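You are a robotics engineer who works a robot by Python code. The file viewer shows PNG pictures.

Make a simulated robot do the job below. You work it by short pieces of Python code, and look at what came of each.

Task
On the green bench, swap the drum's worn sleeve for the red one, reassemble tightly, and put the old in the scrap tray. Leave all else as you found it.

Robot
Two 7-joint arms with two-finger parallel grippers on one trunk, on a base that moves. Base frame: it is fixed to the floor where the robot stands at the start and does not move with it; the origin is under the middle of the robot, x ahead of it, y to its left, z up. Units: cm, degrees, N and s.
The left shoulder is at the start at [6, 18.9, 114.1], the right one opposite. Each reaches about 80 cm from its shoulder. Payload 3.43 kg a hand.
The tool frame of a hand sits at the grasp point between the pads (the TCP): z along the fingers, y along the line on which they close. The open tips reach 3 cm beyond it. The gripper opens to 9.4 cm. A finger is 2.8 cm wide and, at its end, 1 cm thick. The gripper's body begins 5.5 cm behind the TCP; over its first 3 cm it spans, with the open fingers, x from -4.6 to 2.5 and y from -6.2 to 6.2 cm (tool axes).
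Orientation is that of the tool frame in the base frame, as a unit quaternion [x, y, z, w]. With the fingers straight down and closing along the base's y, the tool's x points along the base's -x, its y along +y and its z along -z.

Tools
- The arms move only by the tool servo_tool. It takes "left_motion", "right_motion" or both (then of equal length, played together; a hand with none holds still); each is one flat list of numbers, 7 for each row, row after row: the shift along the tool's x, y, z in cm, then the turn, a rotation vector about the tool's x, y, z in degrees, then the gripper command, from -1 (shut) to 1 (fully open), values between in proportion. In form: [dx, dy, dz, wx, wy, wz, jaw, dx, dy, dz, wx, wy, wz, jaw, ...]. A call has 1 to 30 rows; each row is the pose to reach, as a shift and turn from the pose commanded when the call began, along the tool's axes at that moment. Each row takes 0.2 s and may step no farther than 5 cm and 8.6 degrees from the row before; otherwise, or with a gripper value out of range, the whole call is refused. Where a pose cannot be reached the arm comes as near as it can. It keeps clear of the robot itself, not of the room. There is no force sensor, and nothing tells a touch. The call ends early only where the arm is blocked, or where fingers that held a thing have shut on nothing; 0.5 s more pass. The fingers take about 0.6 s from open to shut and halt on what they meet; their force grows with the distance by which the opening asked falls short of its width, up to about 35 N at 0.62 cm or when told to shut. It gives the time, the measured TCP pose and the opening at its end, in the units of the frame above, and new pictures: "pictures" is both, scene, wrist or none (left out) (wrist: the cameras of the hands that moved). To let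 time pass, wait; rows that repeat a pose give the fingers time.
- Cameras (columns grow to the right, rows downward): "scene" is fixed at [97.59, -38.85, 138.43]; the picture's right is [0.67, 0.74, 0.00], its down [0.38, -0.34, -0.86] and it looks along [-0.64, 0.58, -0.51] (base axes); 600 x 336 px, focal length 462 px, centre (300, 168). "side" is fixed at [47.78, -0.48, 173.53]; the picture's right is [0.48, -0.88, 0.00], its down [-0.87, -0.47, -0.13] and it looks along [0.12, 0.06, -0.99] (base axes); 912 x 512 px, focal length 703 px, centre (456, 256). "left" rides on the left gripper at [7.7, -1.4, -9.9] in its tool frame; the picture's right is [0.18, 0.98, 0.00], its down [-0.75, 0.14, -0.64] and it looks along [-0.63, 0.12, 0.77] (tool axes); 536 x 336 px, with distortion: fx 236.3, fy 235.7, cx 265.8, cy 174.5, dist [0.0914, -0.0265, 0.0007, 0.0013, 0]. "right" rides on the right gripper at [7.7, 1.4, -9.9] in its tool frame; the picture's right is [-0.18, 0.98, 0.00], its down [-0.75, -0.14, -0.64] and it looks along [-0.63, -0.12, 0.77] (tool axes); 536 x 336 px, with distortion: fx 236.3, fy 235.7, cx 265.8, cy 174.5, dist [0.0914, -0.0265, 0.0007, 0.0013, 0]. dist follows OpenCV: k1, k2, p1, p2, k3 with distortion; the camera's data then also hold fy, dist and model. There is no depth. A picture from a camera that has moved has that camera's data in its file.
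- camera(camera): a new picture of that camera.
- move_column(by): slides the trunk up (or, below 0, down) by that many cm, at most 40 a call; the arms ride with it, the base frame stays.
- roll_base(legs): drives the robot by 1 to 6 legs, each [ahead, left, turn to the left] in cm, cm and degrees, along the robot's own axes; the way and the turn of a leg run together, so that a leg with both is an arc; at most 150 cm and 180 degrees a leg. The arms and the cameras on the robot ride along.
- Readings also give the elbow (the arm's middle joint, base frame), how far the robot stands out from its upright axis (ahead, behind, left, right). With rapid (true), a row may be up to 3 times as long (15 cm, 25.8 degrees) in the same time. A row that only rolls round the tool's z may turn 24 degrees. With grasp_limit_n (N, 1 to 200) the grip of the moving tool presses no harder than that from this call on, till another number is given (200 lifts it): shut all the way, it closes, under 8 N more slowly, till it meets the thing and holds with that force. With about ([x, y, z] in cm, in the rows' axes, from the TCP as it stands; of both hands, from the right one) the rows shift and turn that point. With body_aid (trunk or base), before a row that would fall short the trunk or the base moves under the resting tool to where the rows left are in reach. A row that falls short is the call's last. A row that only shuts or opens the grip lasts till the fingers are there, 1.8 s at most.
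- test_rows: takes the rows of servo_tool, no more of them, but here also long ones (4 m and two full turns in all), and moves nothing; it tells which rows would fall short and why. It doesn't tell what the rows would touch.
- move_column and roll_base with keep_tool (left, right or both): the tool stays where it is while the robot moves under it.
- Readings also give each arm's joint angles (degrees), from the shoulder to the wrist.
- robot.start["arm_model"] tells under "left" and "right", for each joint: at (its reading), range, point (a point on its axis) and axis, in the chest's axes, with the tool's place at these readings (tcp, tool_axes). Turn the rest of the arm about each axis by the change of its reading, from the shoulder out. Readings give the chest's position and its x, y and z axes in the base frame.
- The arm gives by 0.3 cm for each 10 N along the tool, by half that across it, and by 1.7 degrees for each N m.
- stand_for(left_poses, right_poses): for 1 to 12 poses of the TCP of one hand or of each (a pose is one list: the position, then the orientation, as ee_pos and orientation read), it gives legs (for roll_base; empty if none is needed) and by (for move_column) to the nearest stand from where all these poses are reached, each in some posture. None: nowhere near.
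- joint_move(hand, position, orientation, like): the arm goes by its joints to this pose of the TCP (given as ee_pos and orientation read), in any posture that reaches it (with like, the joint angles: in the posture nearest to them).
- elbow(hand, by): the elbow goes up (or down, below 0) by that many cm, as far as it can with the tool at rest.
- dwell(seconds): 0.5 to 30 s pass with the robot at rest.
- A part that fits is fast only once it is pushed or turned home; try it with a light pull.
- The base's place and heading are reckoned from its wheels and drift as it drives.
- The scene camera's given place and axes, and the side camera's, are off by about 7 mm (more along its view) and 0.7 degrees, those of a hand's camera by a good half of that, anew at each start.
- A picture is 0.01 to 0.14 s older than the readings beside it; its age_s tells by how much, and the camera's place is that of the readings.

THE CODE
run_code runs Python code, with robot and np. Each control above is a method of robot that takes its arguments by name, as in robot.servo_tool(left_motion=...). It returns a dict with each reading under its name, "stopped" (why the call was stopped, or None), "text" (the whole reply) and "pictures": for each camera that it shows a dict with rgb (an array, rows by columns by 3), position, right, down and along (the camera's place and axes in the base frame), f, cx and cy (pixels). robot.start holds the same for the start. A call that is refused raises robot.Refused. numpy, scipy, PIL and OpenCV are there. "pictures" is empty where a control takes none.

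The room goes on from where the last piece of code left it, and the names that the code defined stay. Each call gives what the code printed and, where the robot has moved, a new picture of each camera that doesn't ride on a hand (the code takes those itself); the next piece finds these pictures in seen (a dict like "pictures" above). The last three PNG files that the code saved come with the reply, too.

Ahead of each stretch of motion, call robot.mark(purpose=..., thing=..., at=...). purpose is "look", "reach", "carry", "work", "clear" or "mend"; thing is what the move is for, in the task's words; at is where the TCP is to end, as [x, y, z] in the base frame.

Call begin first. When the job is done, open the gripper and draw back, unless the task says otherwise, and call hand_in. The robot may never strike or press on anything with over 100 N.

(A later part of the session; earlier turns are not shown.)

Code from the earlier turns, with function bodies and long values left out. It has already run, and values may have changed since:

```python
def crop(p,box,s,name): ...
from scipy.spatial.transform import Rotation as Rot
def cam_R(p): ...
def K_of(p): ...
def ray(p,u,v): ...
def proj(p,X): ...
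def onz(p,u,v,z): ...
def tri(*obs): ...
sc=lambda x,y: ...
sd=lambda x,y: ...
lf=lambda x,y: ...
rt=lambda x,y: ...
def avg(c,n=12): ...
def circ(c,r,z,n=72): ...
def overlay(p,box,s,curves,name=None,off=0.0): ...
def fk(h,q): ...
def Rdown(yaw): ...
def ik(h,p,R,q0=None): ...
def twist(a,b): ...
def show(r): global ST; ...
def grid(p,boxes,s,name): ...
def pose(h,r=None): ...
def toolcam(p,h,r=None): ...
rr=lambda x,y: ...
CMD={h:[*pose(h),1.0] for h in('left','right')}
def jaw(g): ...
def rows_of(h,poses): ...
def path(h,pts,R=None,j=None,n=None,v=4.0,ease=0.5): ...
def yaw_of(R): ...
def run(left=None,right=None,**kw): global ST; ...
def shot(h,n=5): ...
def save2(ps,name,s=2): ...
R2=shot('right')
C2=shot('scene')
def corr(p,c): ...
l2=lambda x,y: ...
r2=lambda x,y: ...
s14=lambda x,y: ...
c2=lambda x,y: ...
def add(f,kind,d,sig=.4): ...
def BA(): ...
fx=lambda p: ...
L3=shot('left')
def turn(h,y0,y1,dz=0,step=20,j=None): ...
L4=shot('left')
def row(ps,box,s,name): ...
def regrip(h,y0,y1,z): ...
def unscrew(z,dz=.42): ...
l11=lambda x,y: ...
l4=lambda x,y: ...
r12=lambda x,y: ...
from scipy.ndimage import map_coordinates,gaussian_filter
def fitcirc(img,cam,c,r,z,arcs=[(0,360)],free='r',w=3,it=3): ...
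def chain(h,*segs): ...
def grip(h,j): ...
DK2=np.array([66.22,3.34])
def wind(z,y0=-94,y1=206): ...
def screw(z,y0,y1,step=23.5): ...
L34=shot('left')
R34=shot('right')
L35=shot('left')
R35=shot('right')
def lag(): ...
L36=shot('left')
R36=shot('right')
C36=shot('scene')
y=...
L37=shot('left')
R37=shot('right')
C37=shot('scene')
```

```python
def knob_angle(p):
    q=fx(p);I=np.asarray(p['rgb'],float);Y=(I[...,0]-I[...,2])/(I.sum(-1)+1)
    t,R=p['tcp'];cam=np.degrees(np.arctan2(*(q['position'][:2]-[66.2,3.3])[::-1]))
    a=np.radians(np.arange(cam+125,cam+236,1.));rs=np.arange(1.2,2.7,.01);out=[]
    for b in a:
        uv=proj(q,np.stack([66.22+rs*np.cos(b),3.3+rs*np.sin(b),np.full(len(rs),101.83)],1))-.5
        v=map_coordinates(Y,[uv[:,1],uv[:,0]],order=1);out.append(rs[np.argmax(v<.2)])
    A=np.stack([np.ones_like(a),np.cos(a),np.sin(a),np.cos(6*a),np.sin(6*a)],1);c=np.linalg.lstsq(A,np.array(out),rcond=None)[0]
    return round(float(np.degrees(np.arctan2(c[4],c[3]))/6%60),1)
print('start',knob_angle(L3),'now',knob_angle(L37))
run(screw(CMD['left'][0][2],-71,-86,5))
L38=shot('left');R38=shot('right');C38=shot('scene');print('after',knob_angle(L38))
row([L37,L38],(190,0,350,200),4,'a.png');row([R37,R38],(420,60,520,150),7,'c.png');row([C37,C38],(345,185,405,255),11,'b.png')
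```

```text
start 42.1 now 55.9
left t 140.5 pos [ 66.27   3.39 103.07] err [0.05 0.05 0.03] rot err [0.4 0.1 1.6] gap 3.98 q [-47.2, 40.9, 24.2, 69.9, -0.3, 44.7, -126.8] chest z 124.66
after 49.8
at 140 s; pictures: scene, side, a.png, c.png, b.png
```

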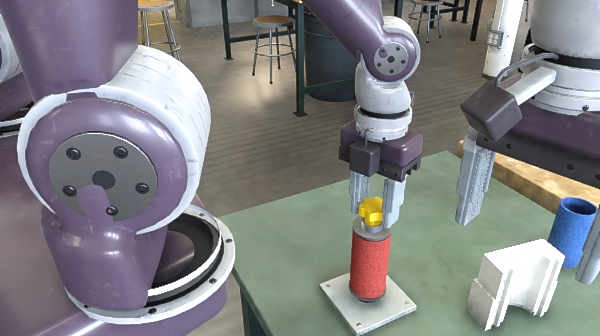

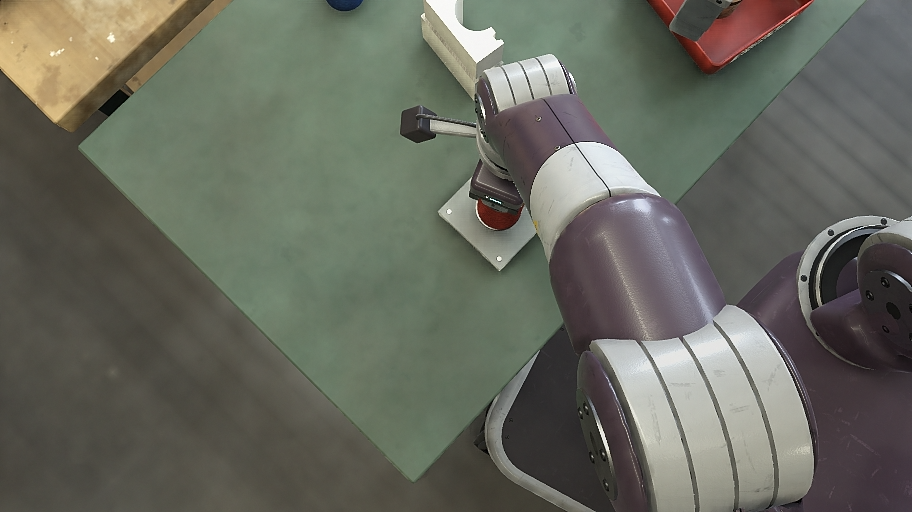

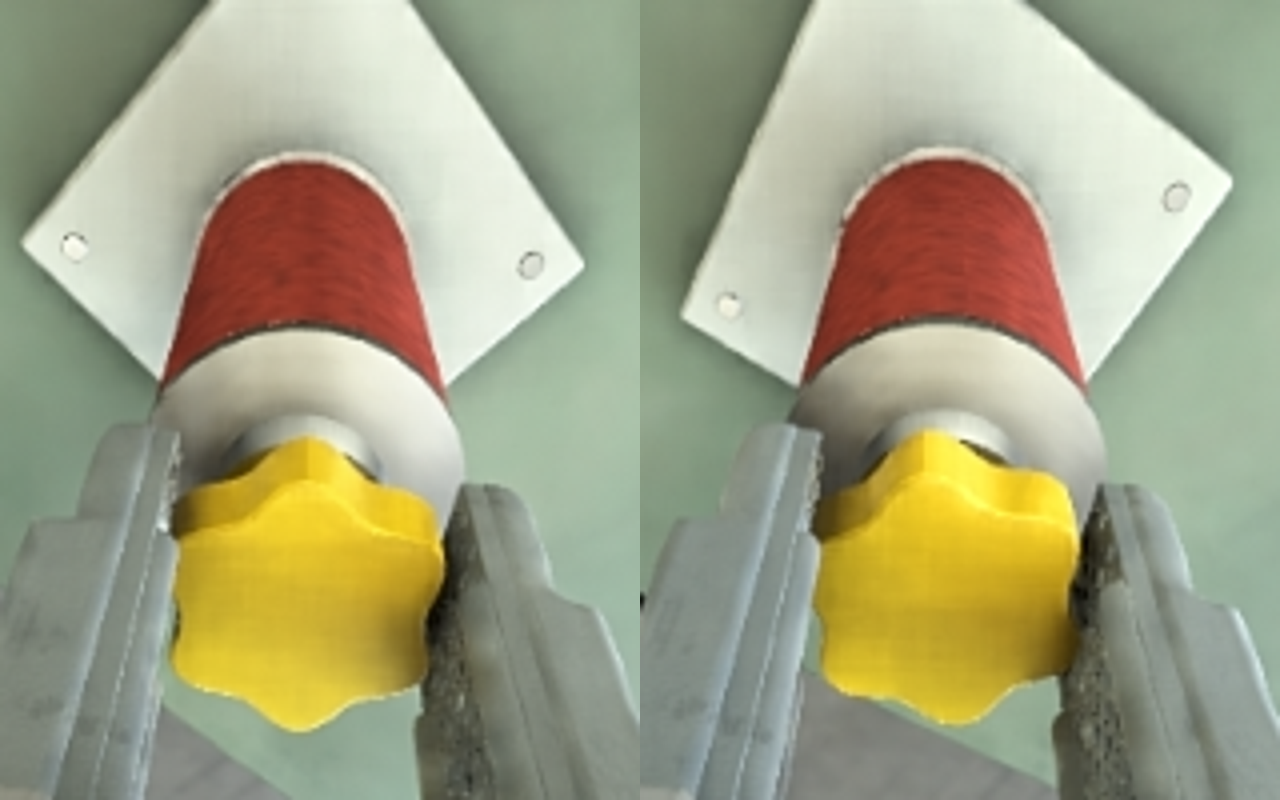

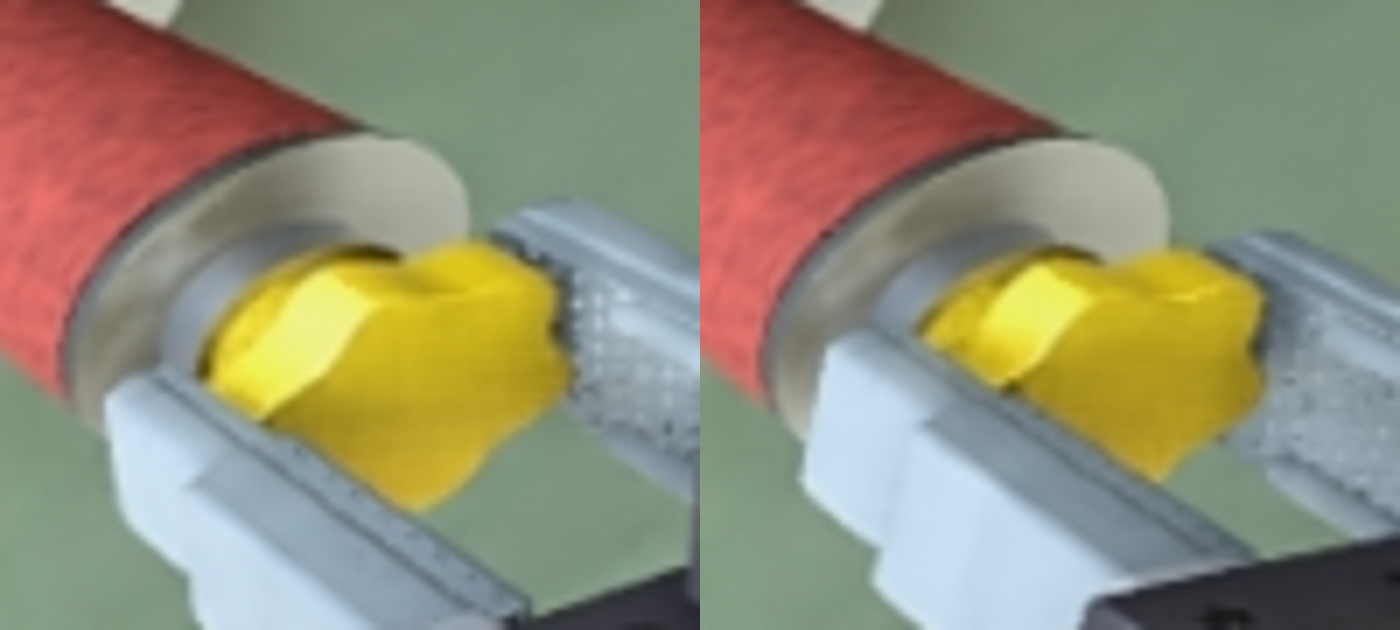

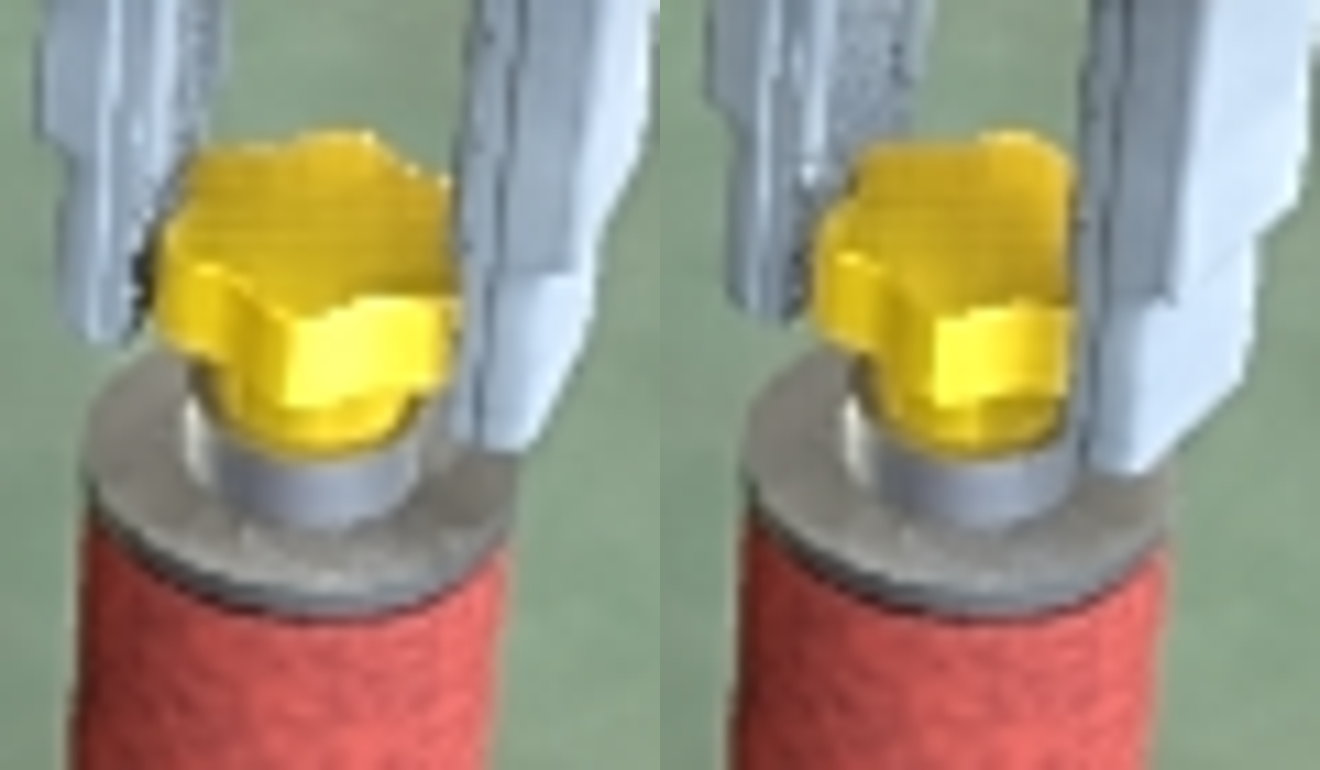

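```python
run(screw(CMD['left'][0][2],-86,-101,5))
L39=shot('left');R39=shot('right');C39=shot('scene');print('after',knob_angle(L39),'first loosening',knob_angle(L3),knob_angle(L4))
row([L38,L39],(190,0,350,200),4,'a.png');row([R38,R39],(420,60,520,150),7,'c.png');row([C38,C39],(345,185,405,255),11,'b.png')
```

```text
left t 141.4 pos [ 66.22   3.31 103.04] err [ 0.   -0.03  0.  ] rot err [ 0.3 -0.   1. ] gap 4.05 q [-47.2, 40.9, 24.2, 69.9, -0.2, 44.7, -142.3] chest z 124.67
after 46.4 first loosening 42.1 42.3
at 141 s; pictures: scene, side, a.png, c.png, b.png
```

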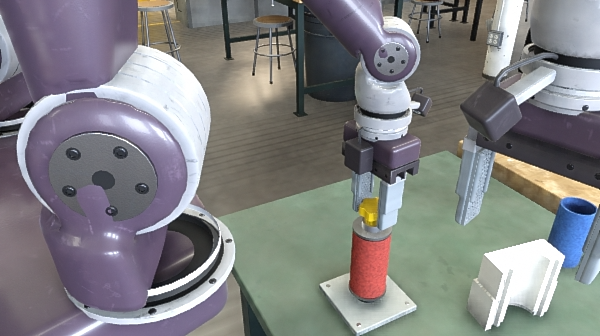

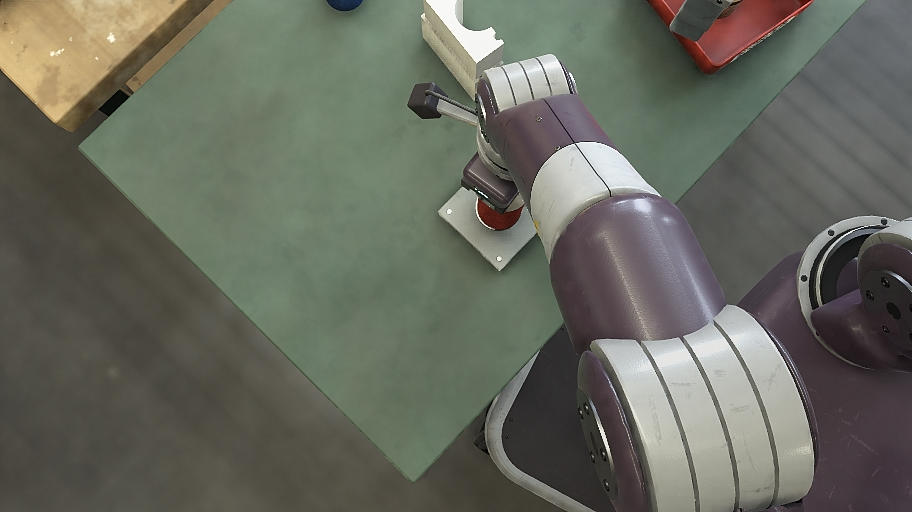

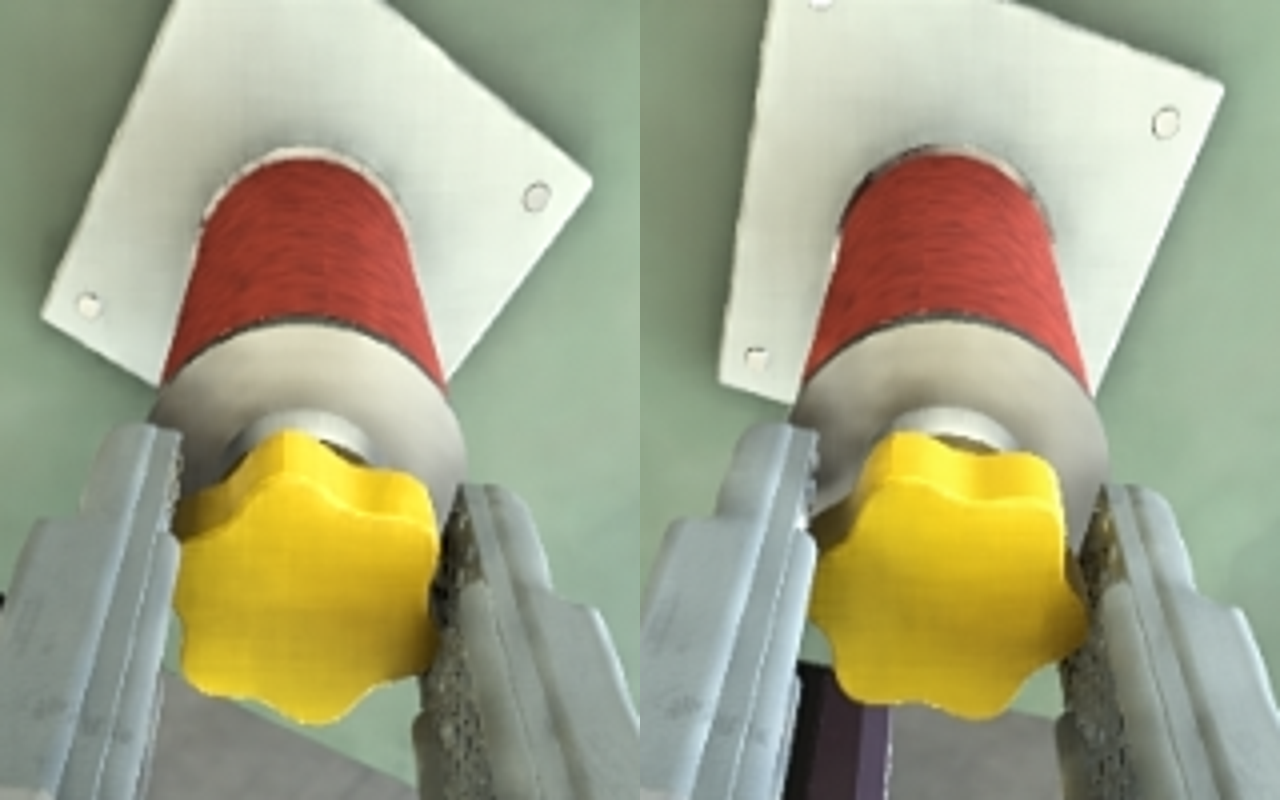

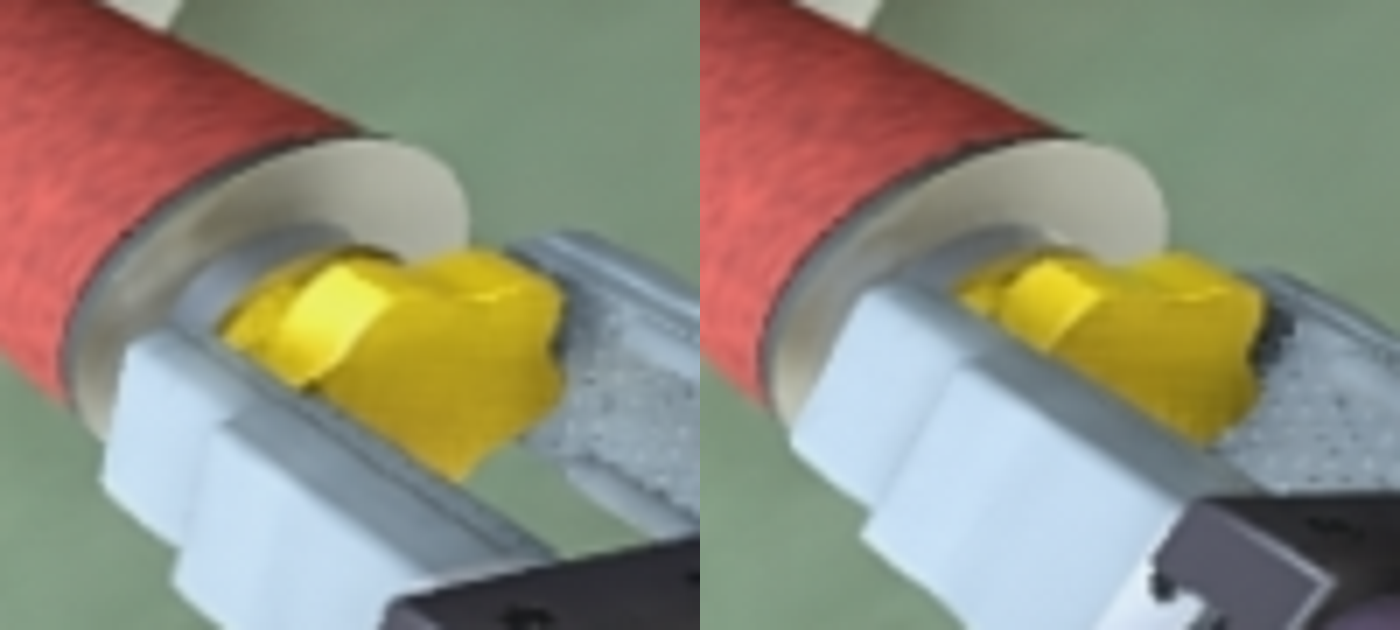

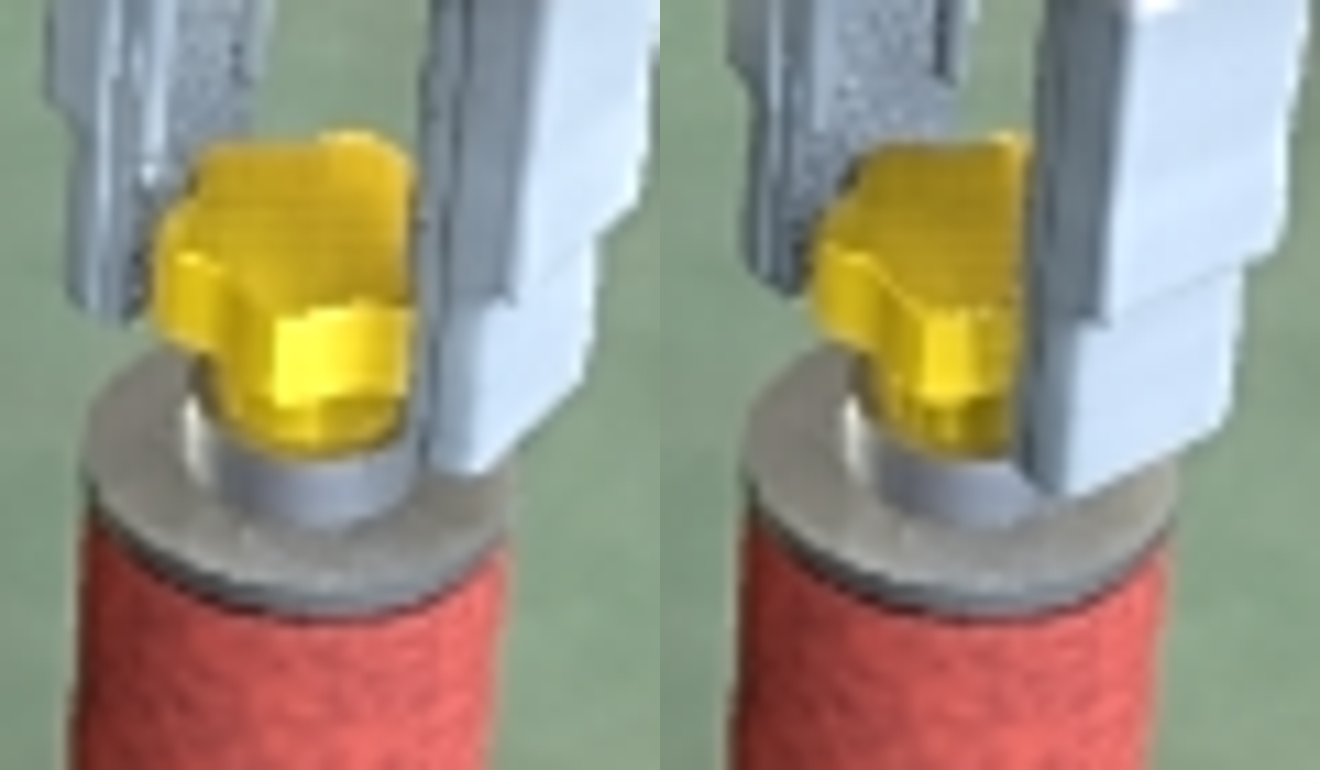

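```python
robot.mark(purpose='clear',thing="drum's knob",at=[46,-6,115])
lp=chain('left',lambda:grip('left',jaw(7.5)),lambda:path('left',[[DK2[0],DK2[1],107.5],[61,1,111.5],[46,-6,115]],j=1,n=10))
print(robot.test_rows(left_motion=rows_of('left',lp))['text'])
run(lp)
R40=shot('right');C40=shot('scene');S40=shot('side')
save2([R2,R40],'a.png');row([C2,C40],(335,185,415,315),8,'b.png')
```

```text
every row is in reach
left t 144.4 pos [ 45.92  -6.16 115.06] err [-0.08 -0.16  0.06] rot err [-0.2  0.1 -0. ] gap 9.26 q [-32.9, -8.4, 31.4, 115.7, 0.2, 41.4, -157.9] chest z 124.74
at 144 s; pictures: scene, side, a.png, b.png
```

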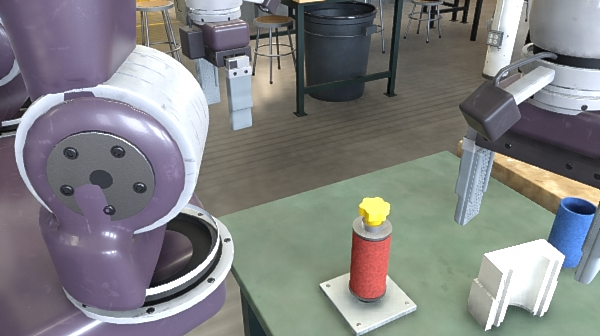

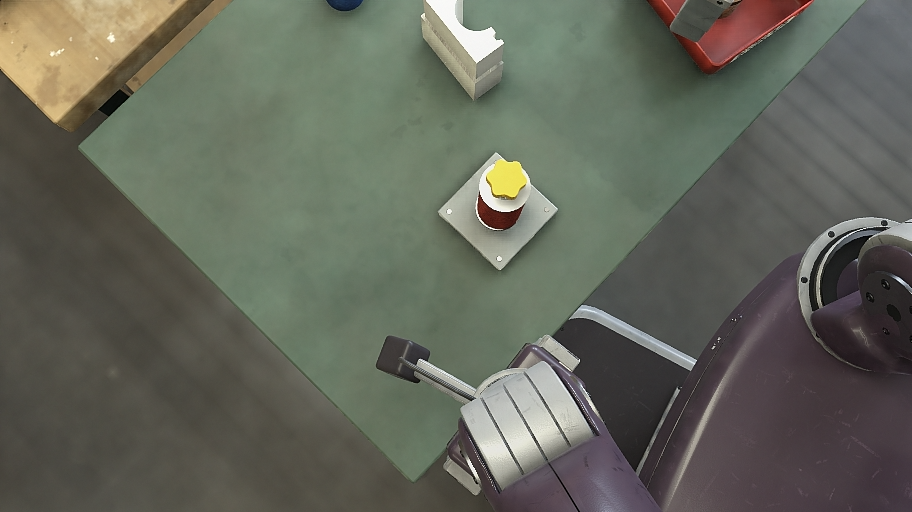

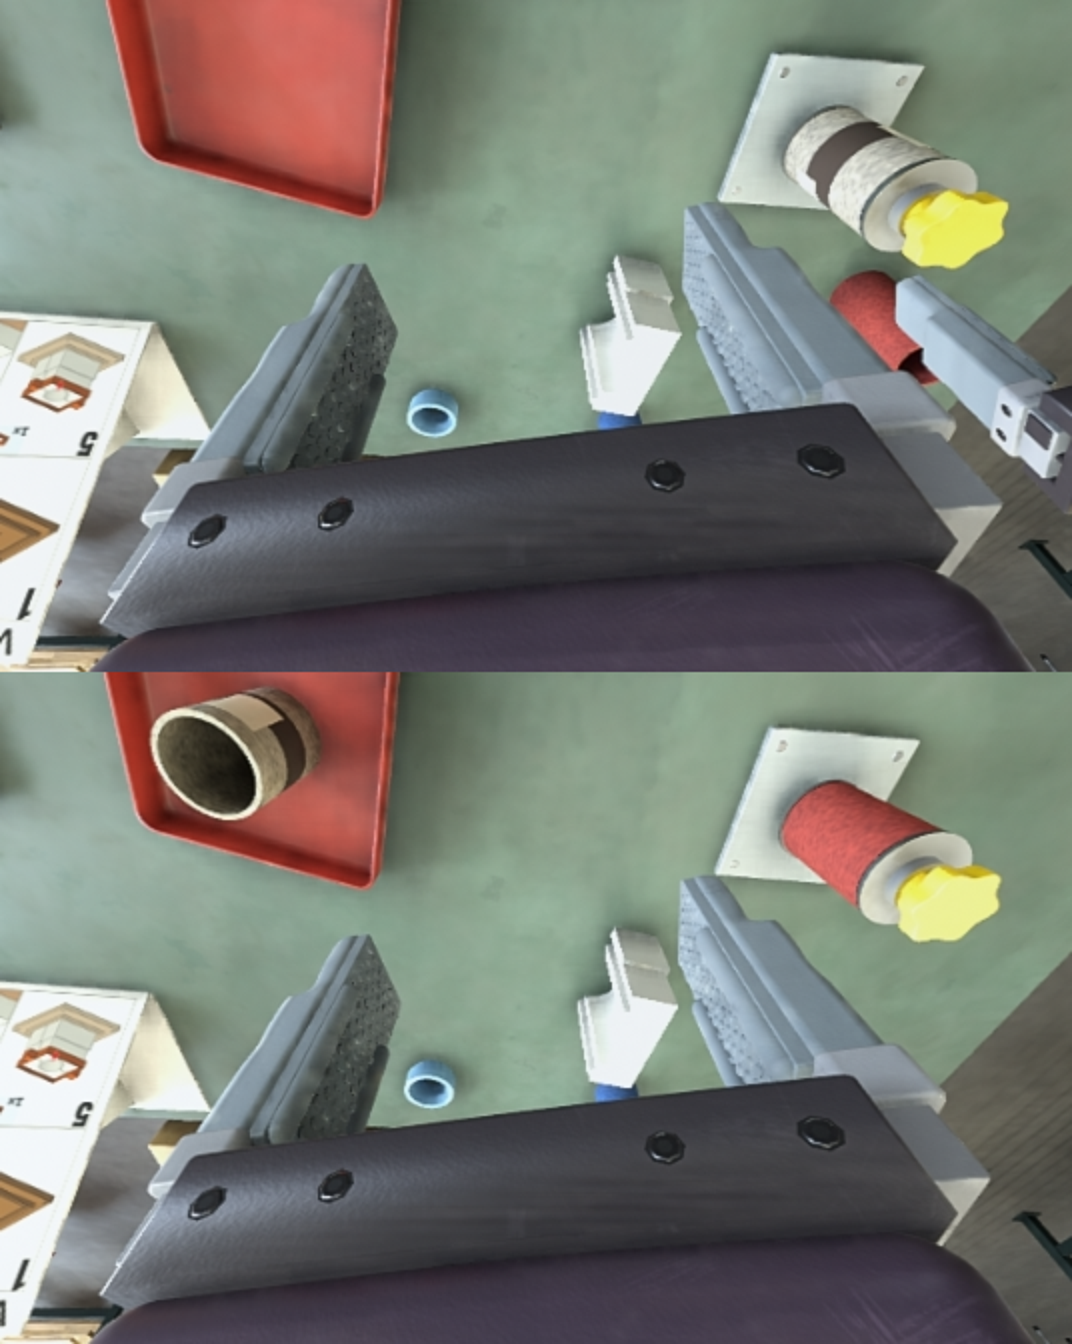

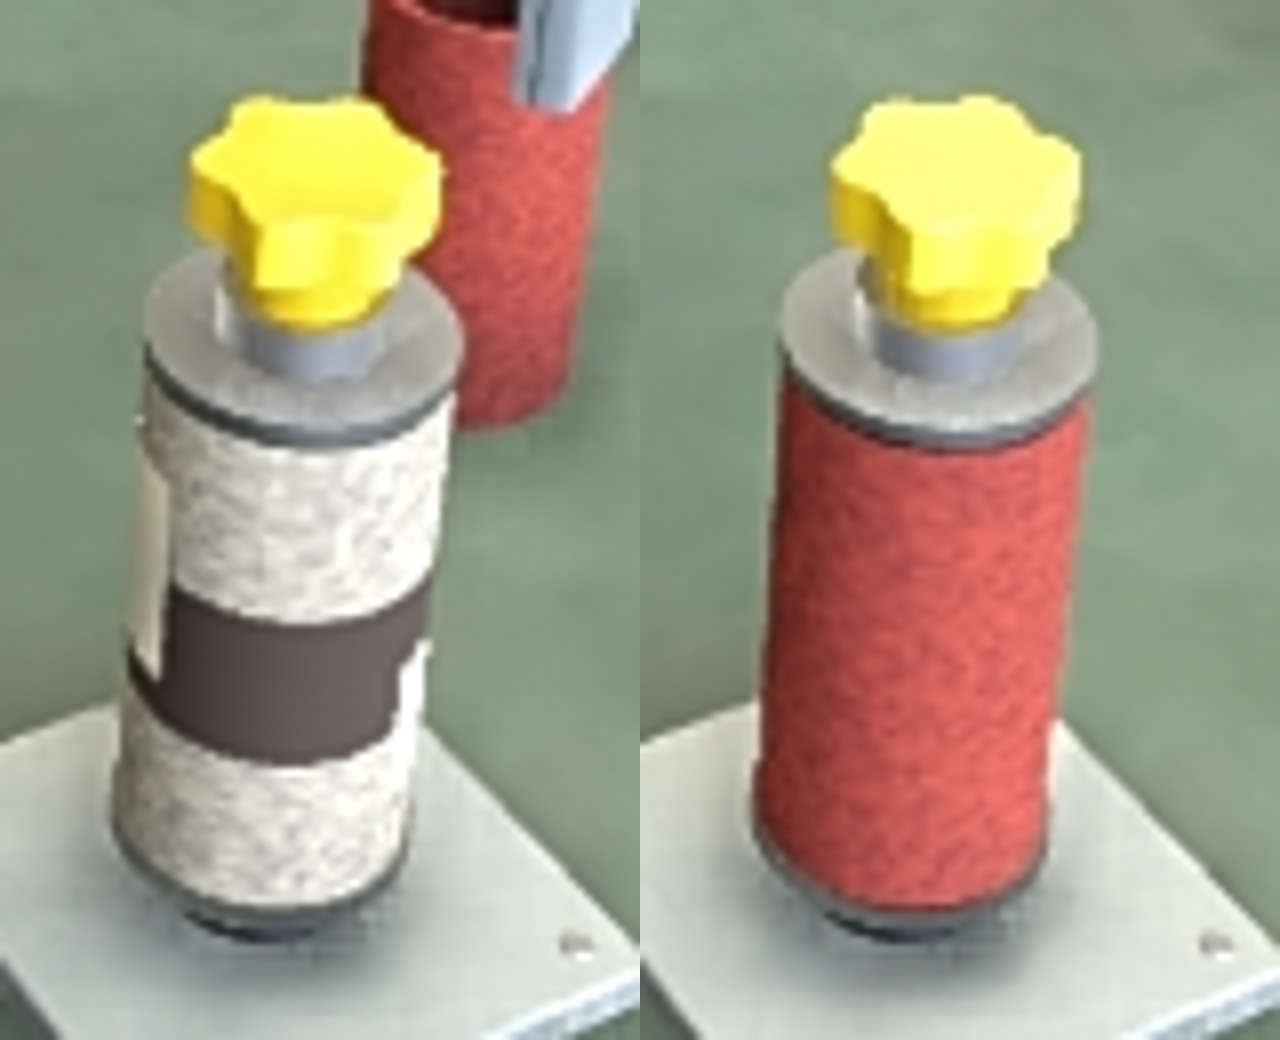

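Request:
hand_in()

```text
Handed in.
```

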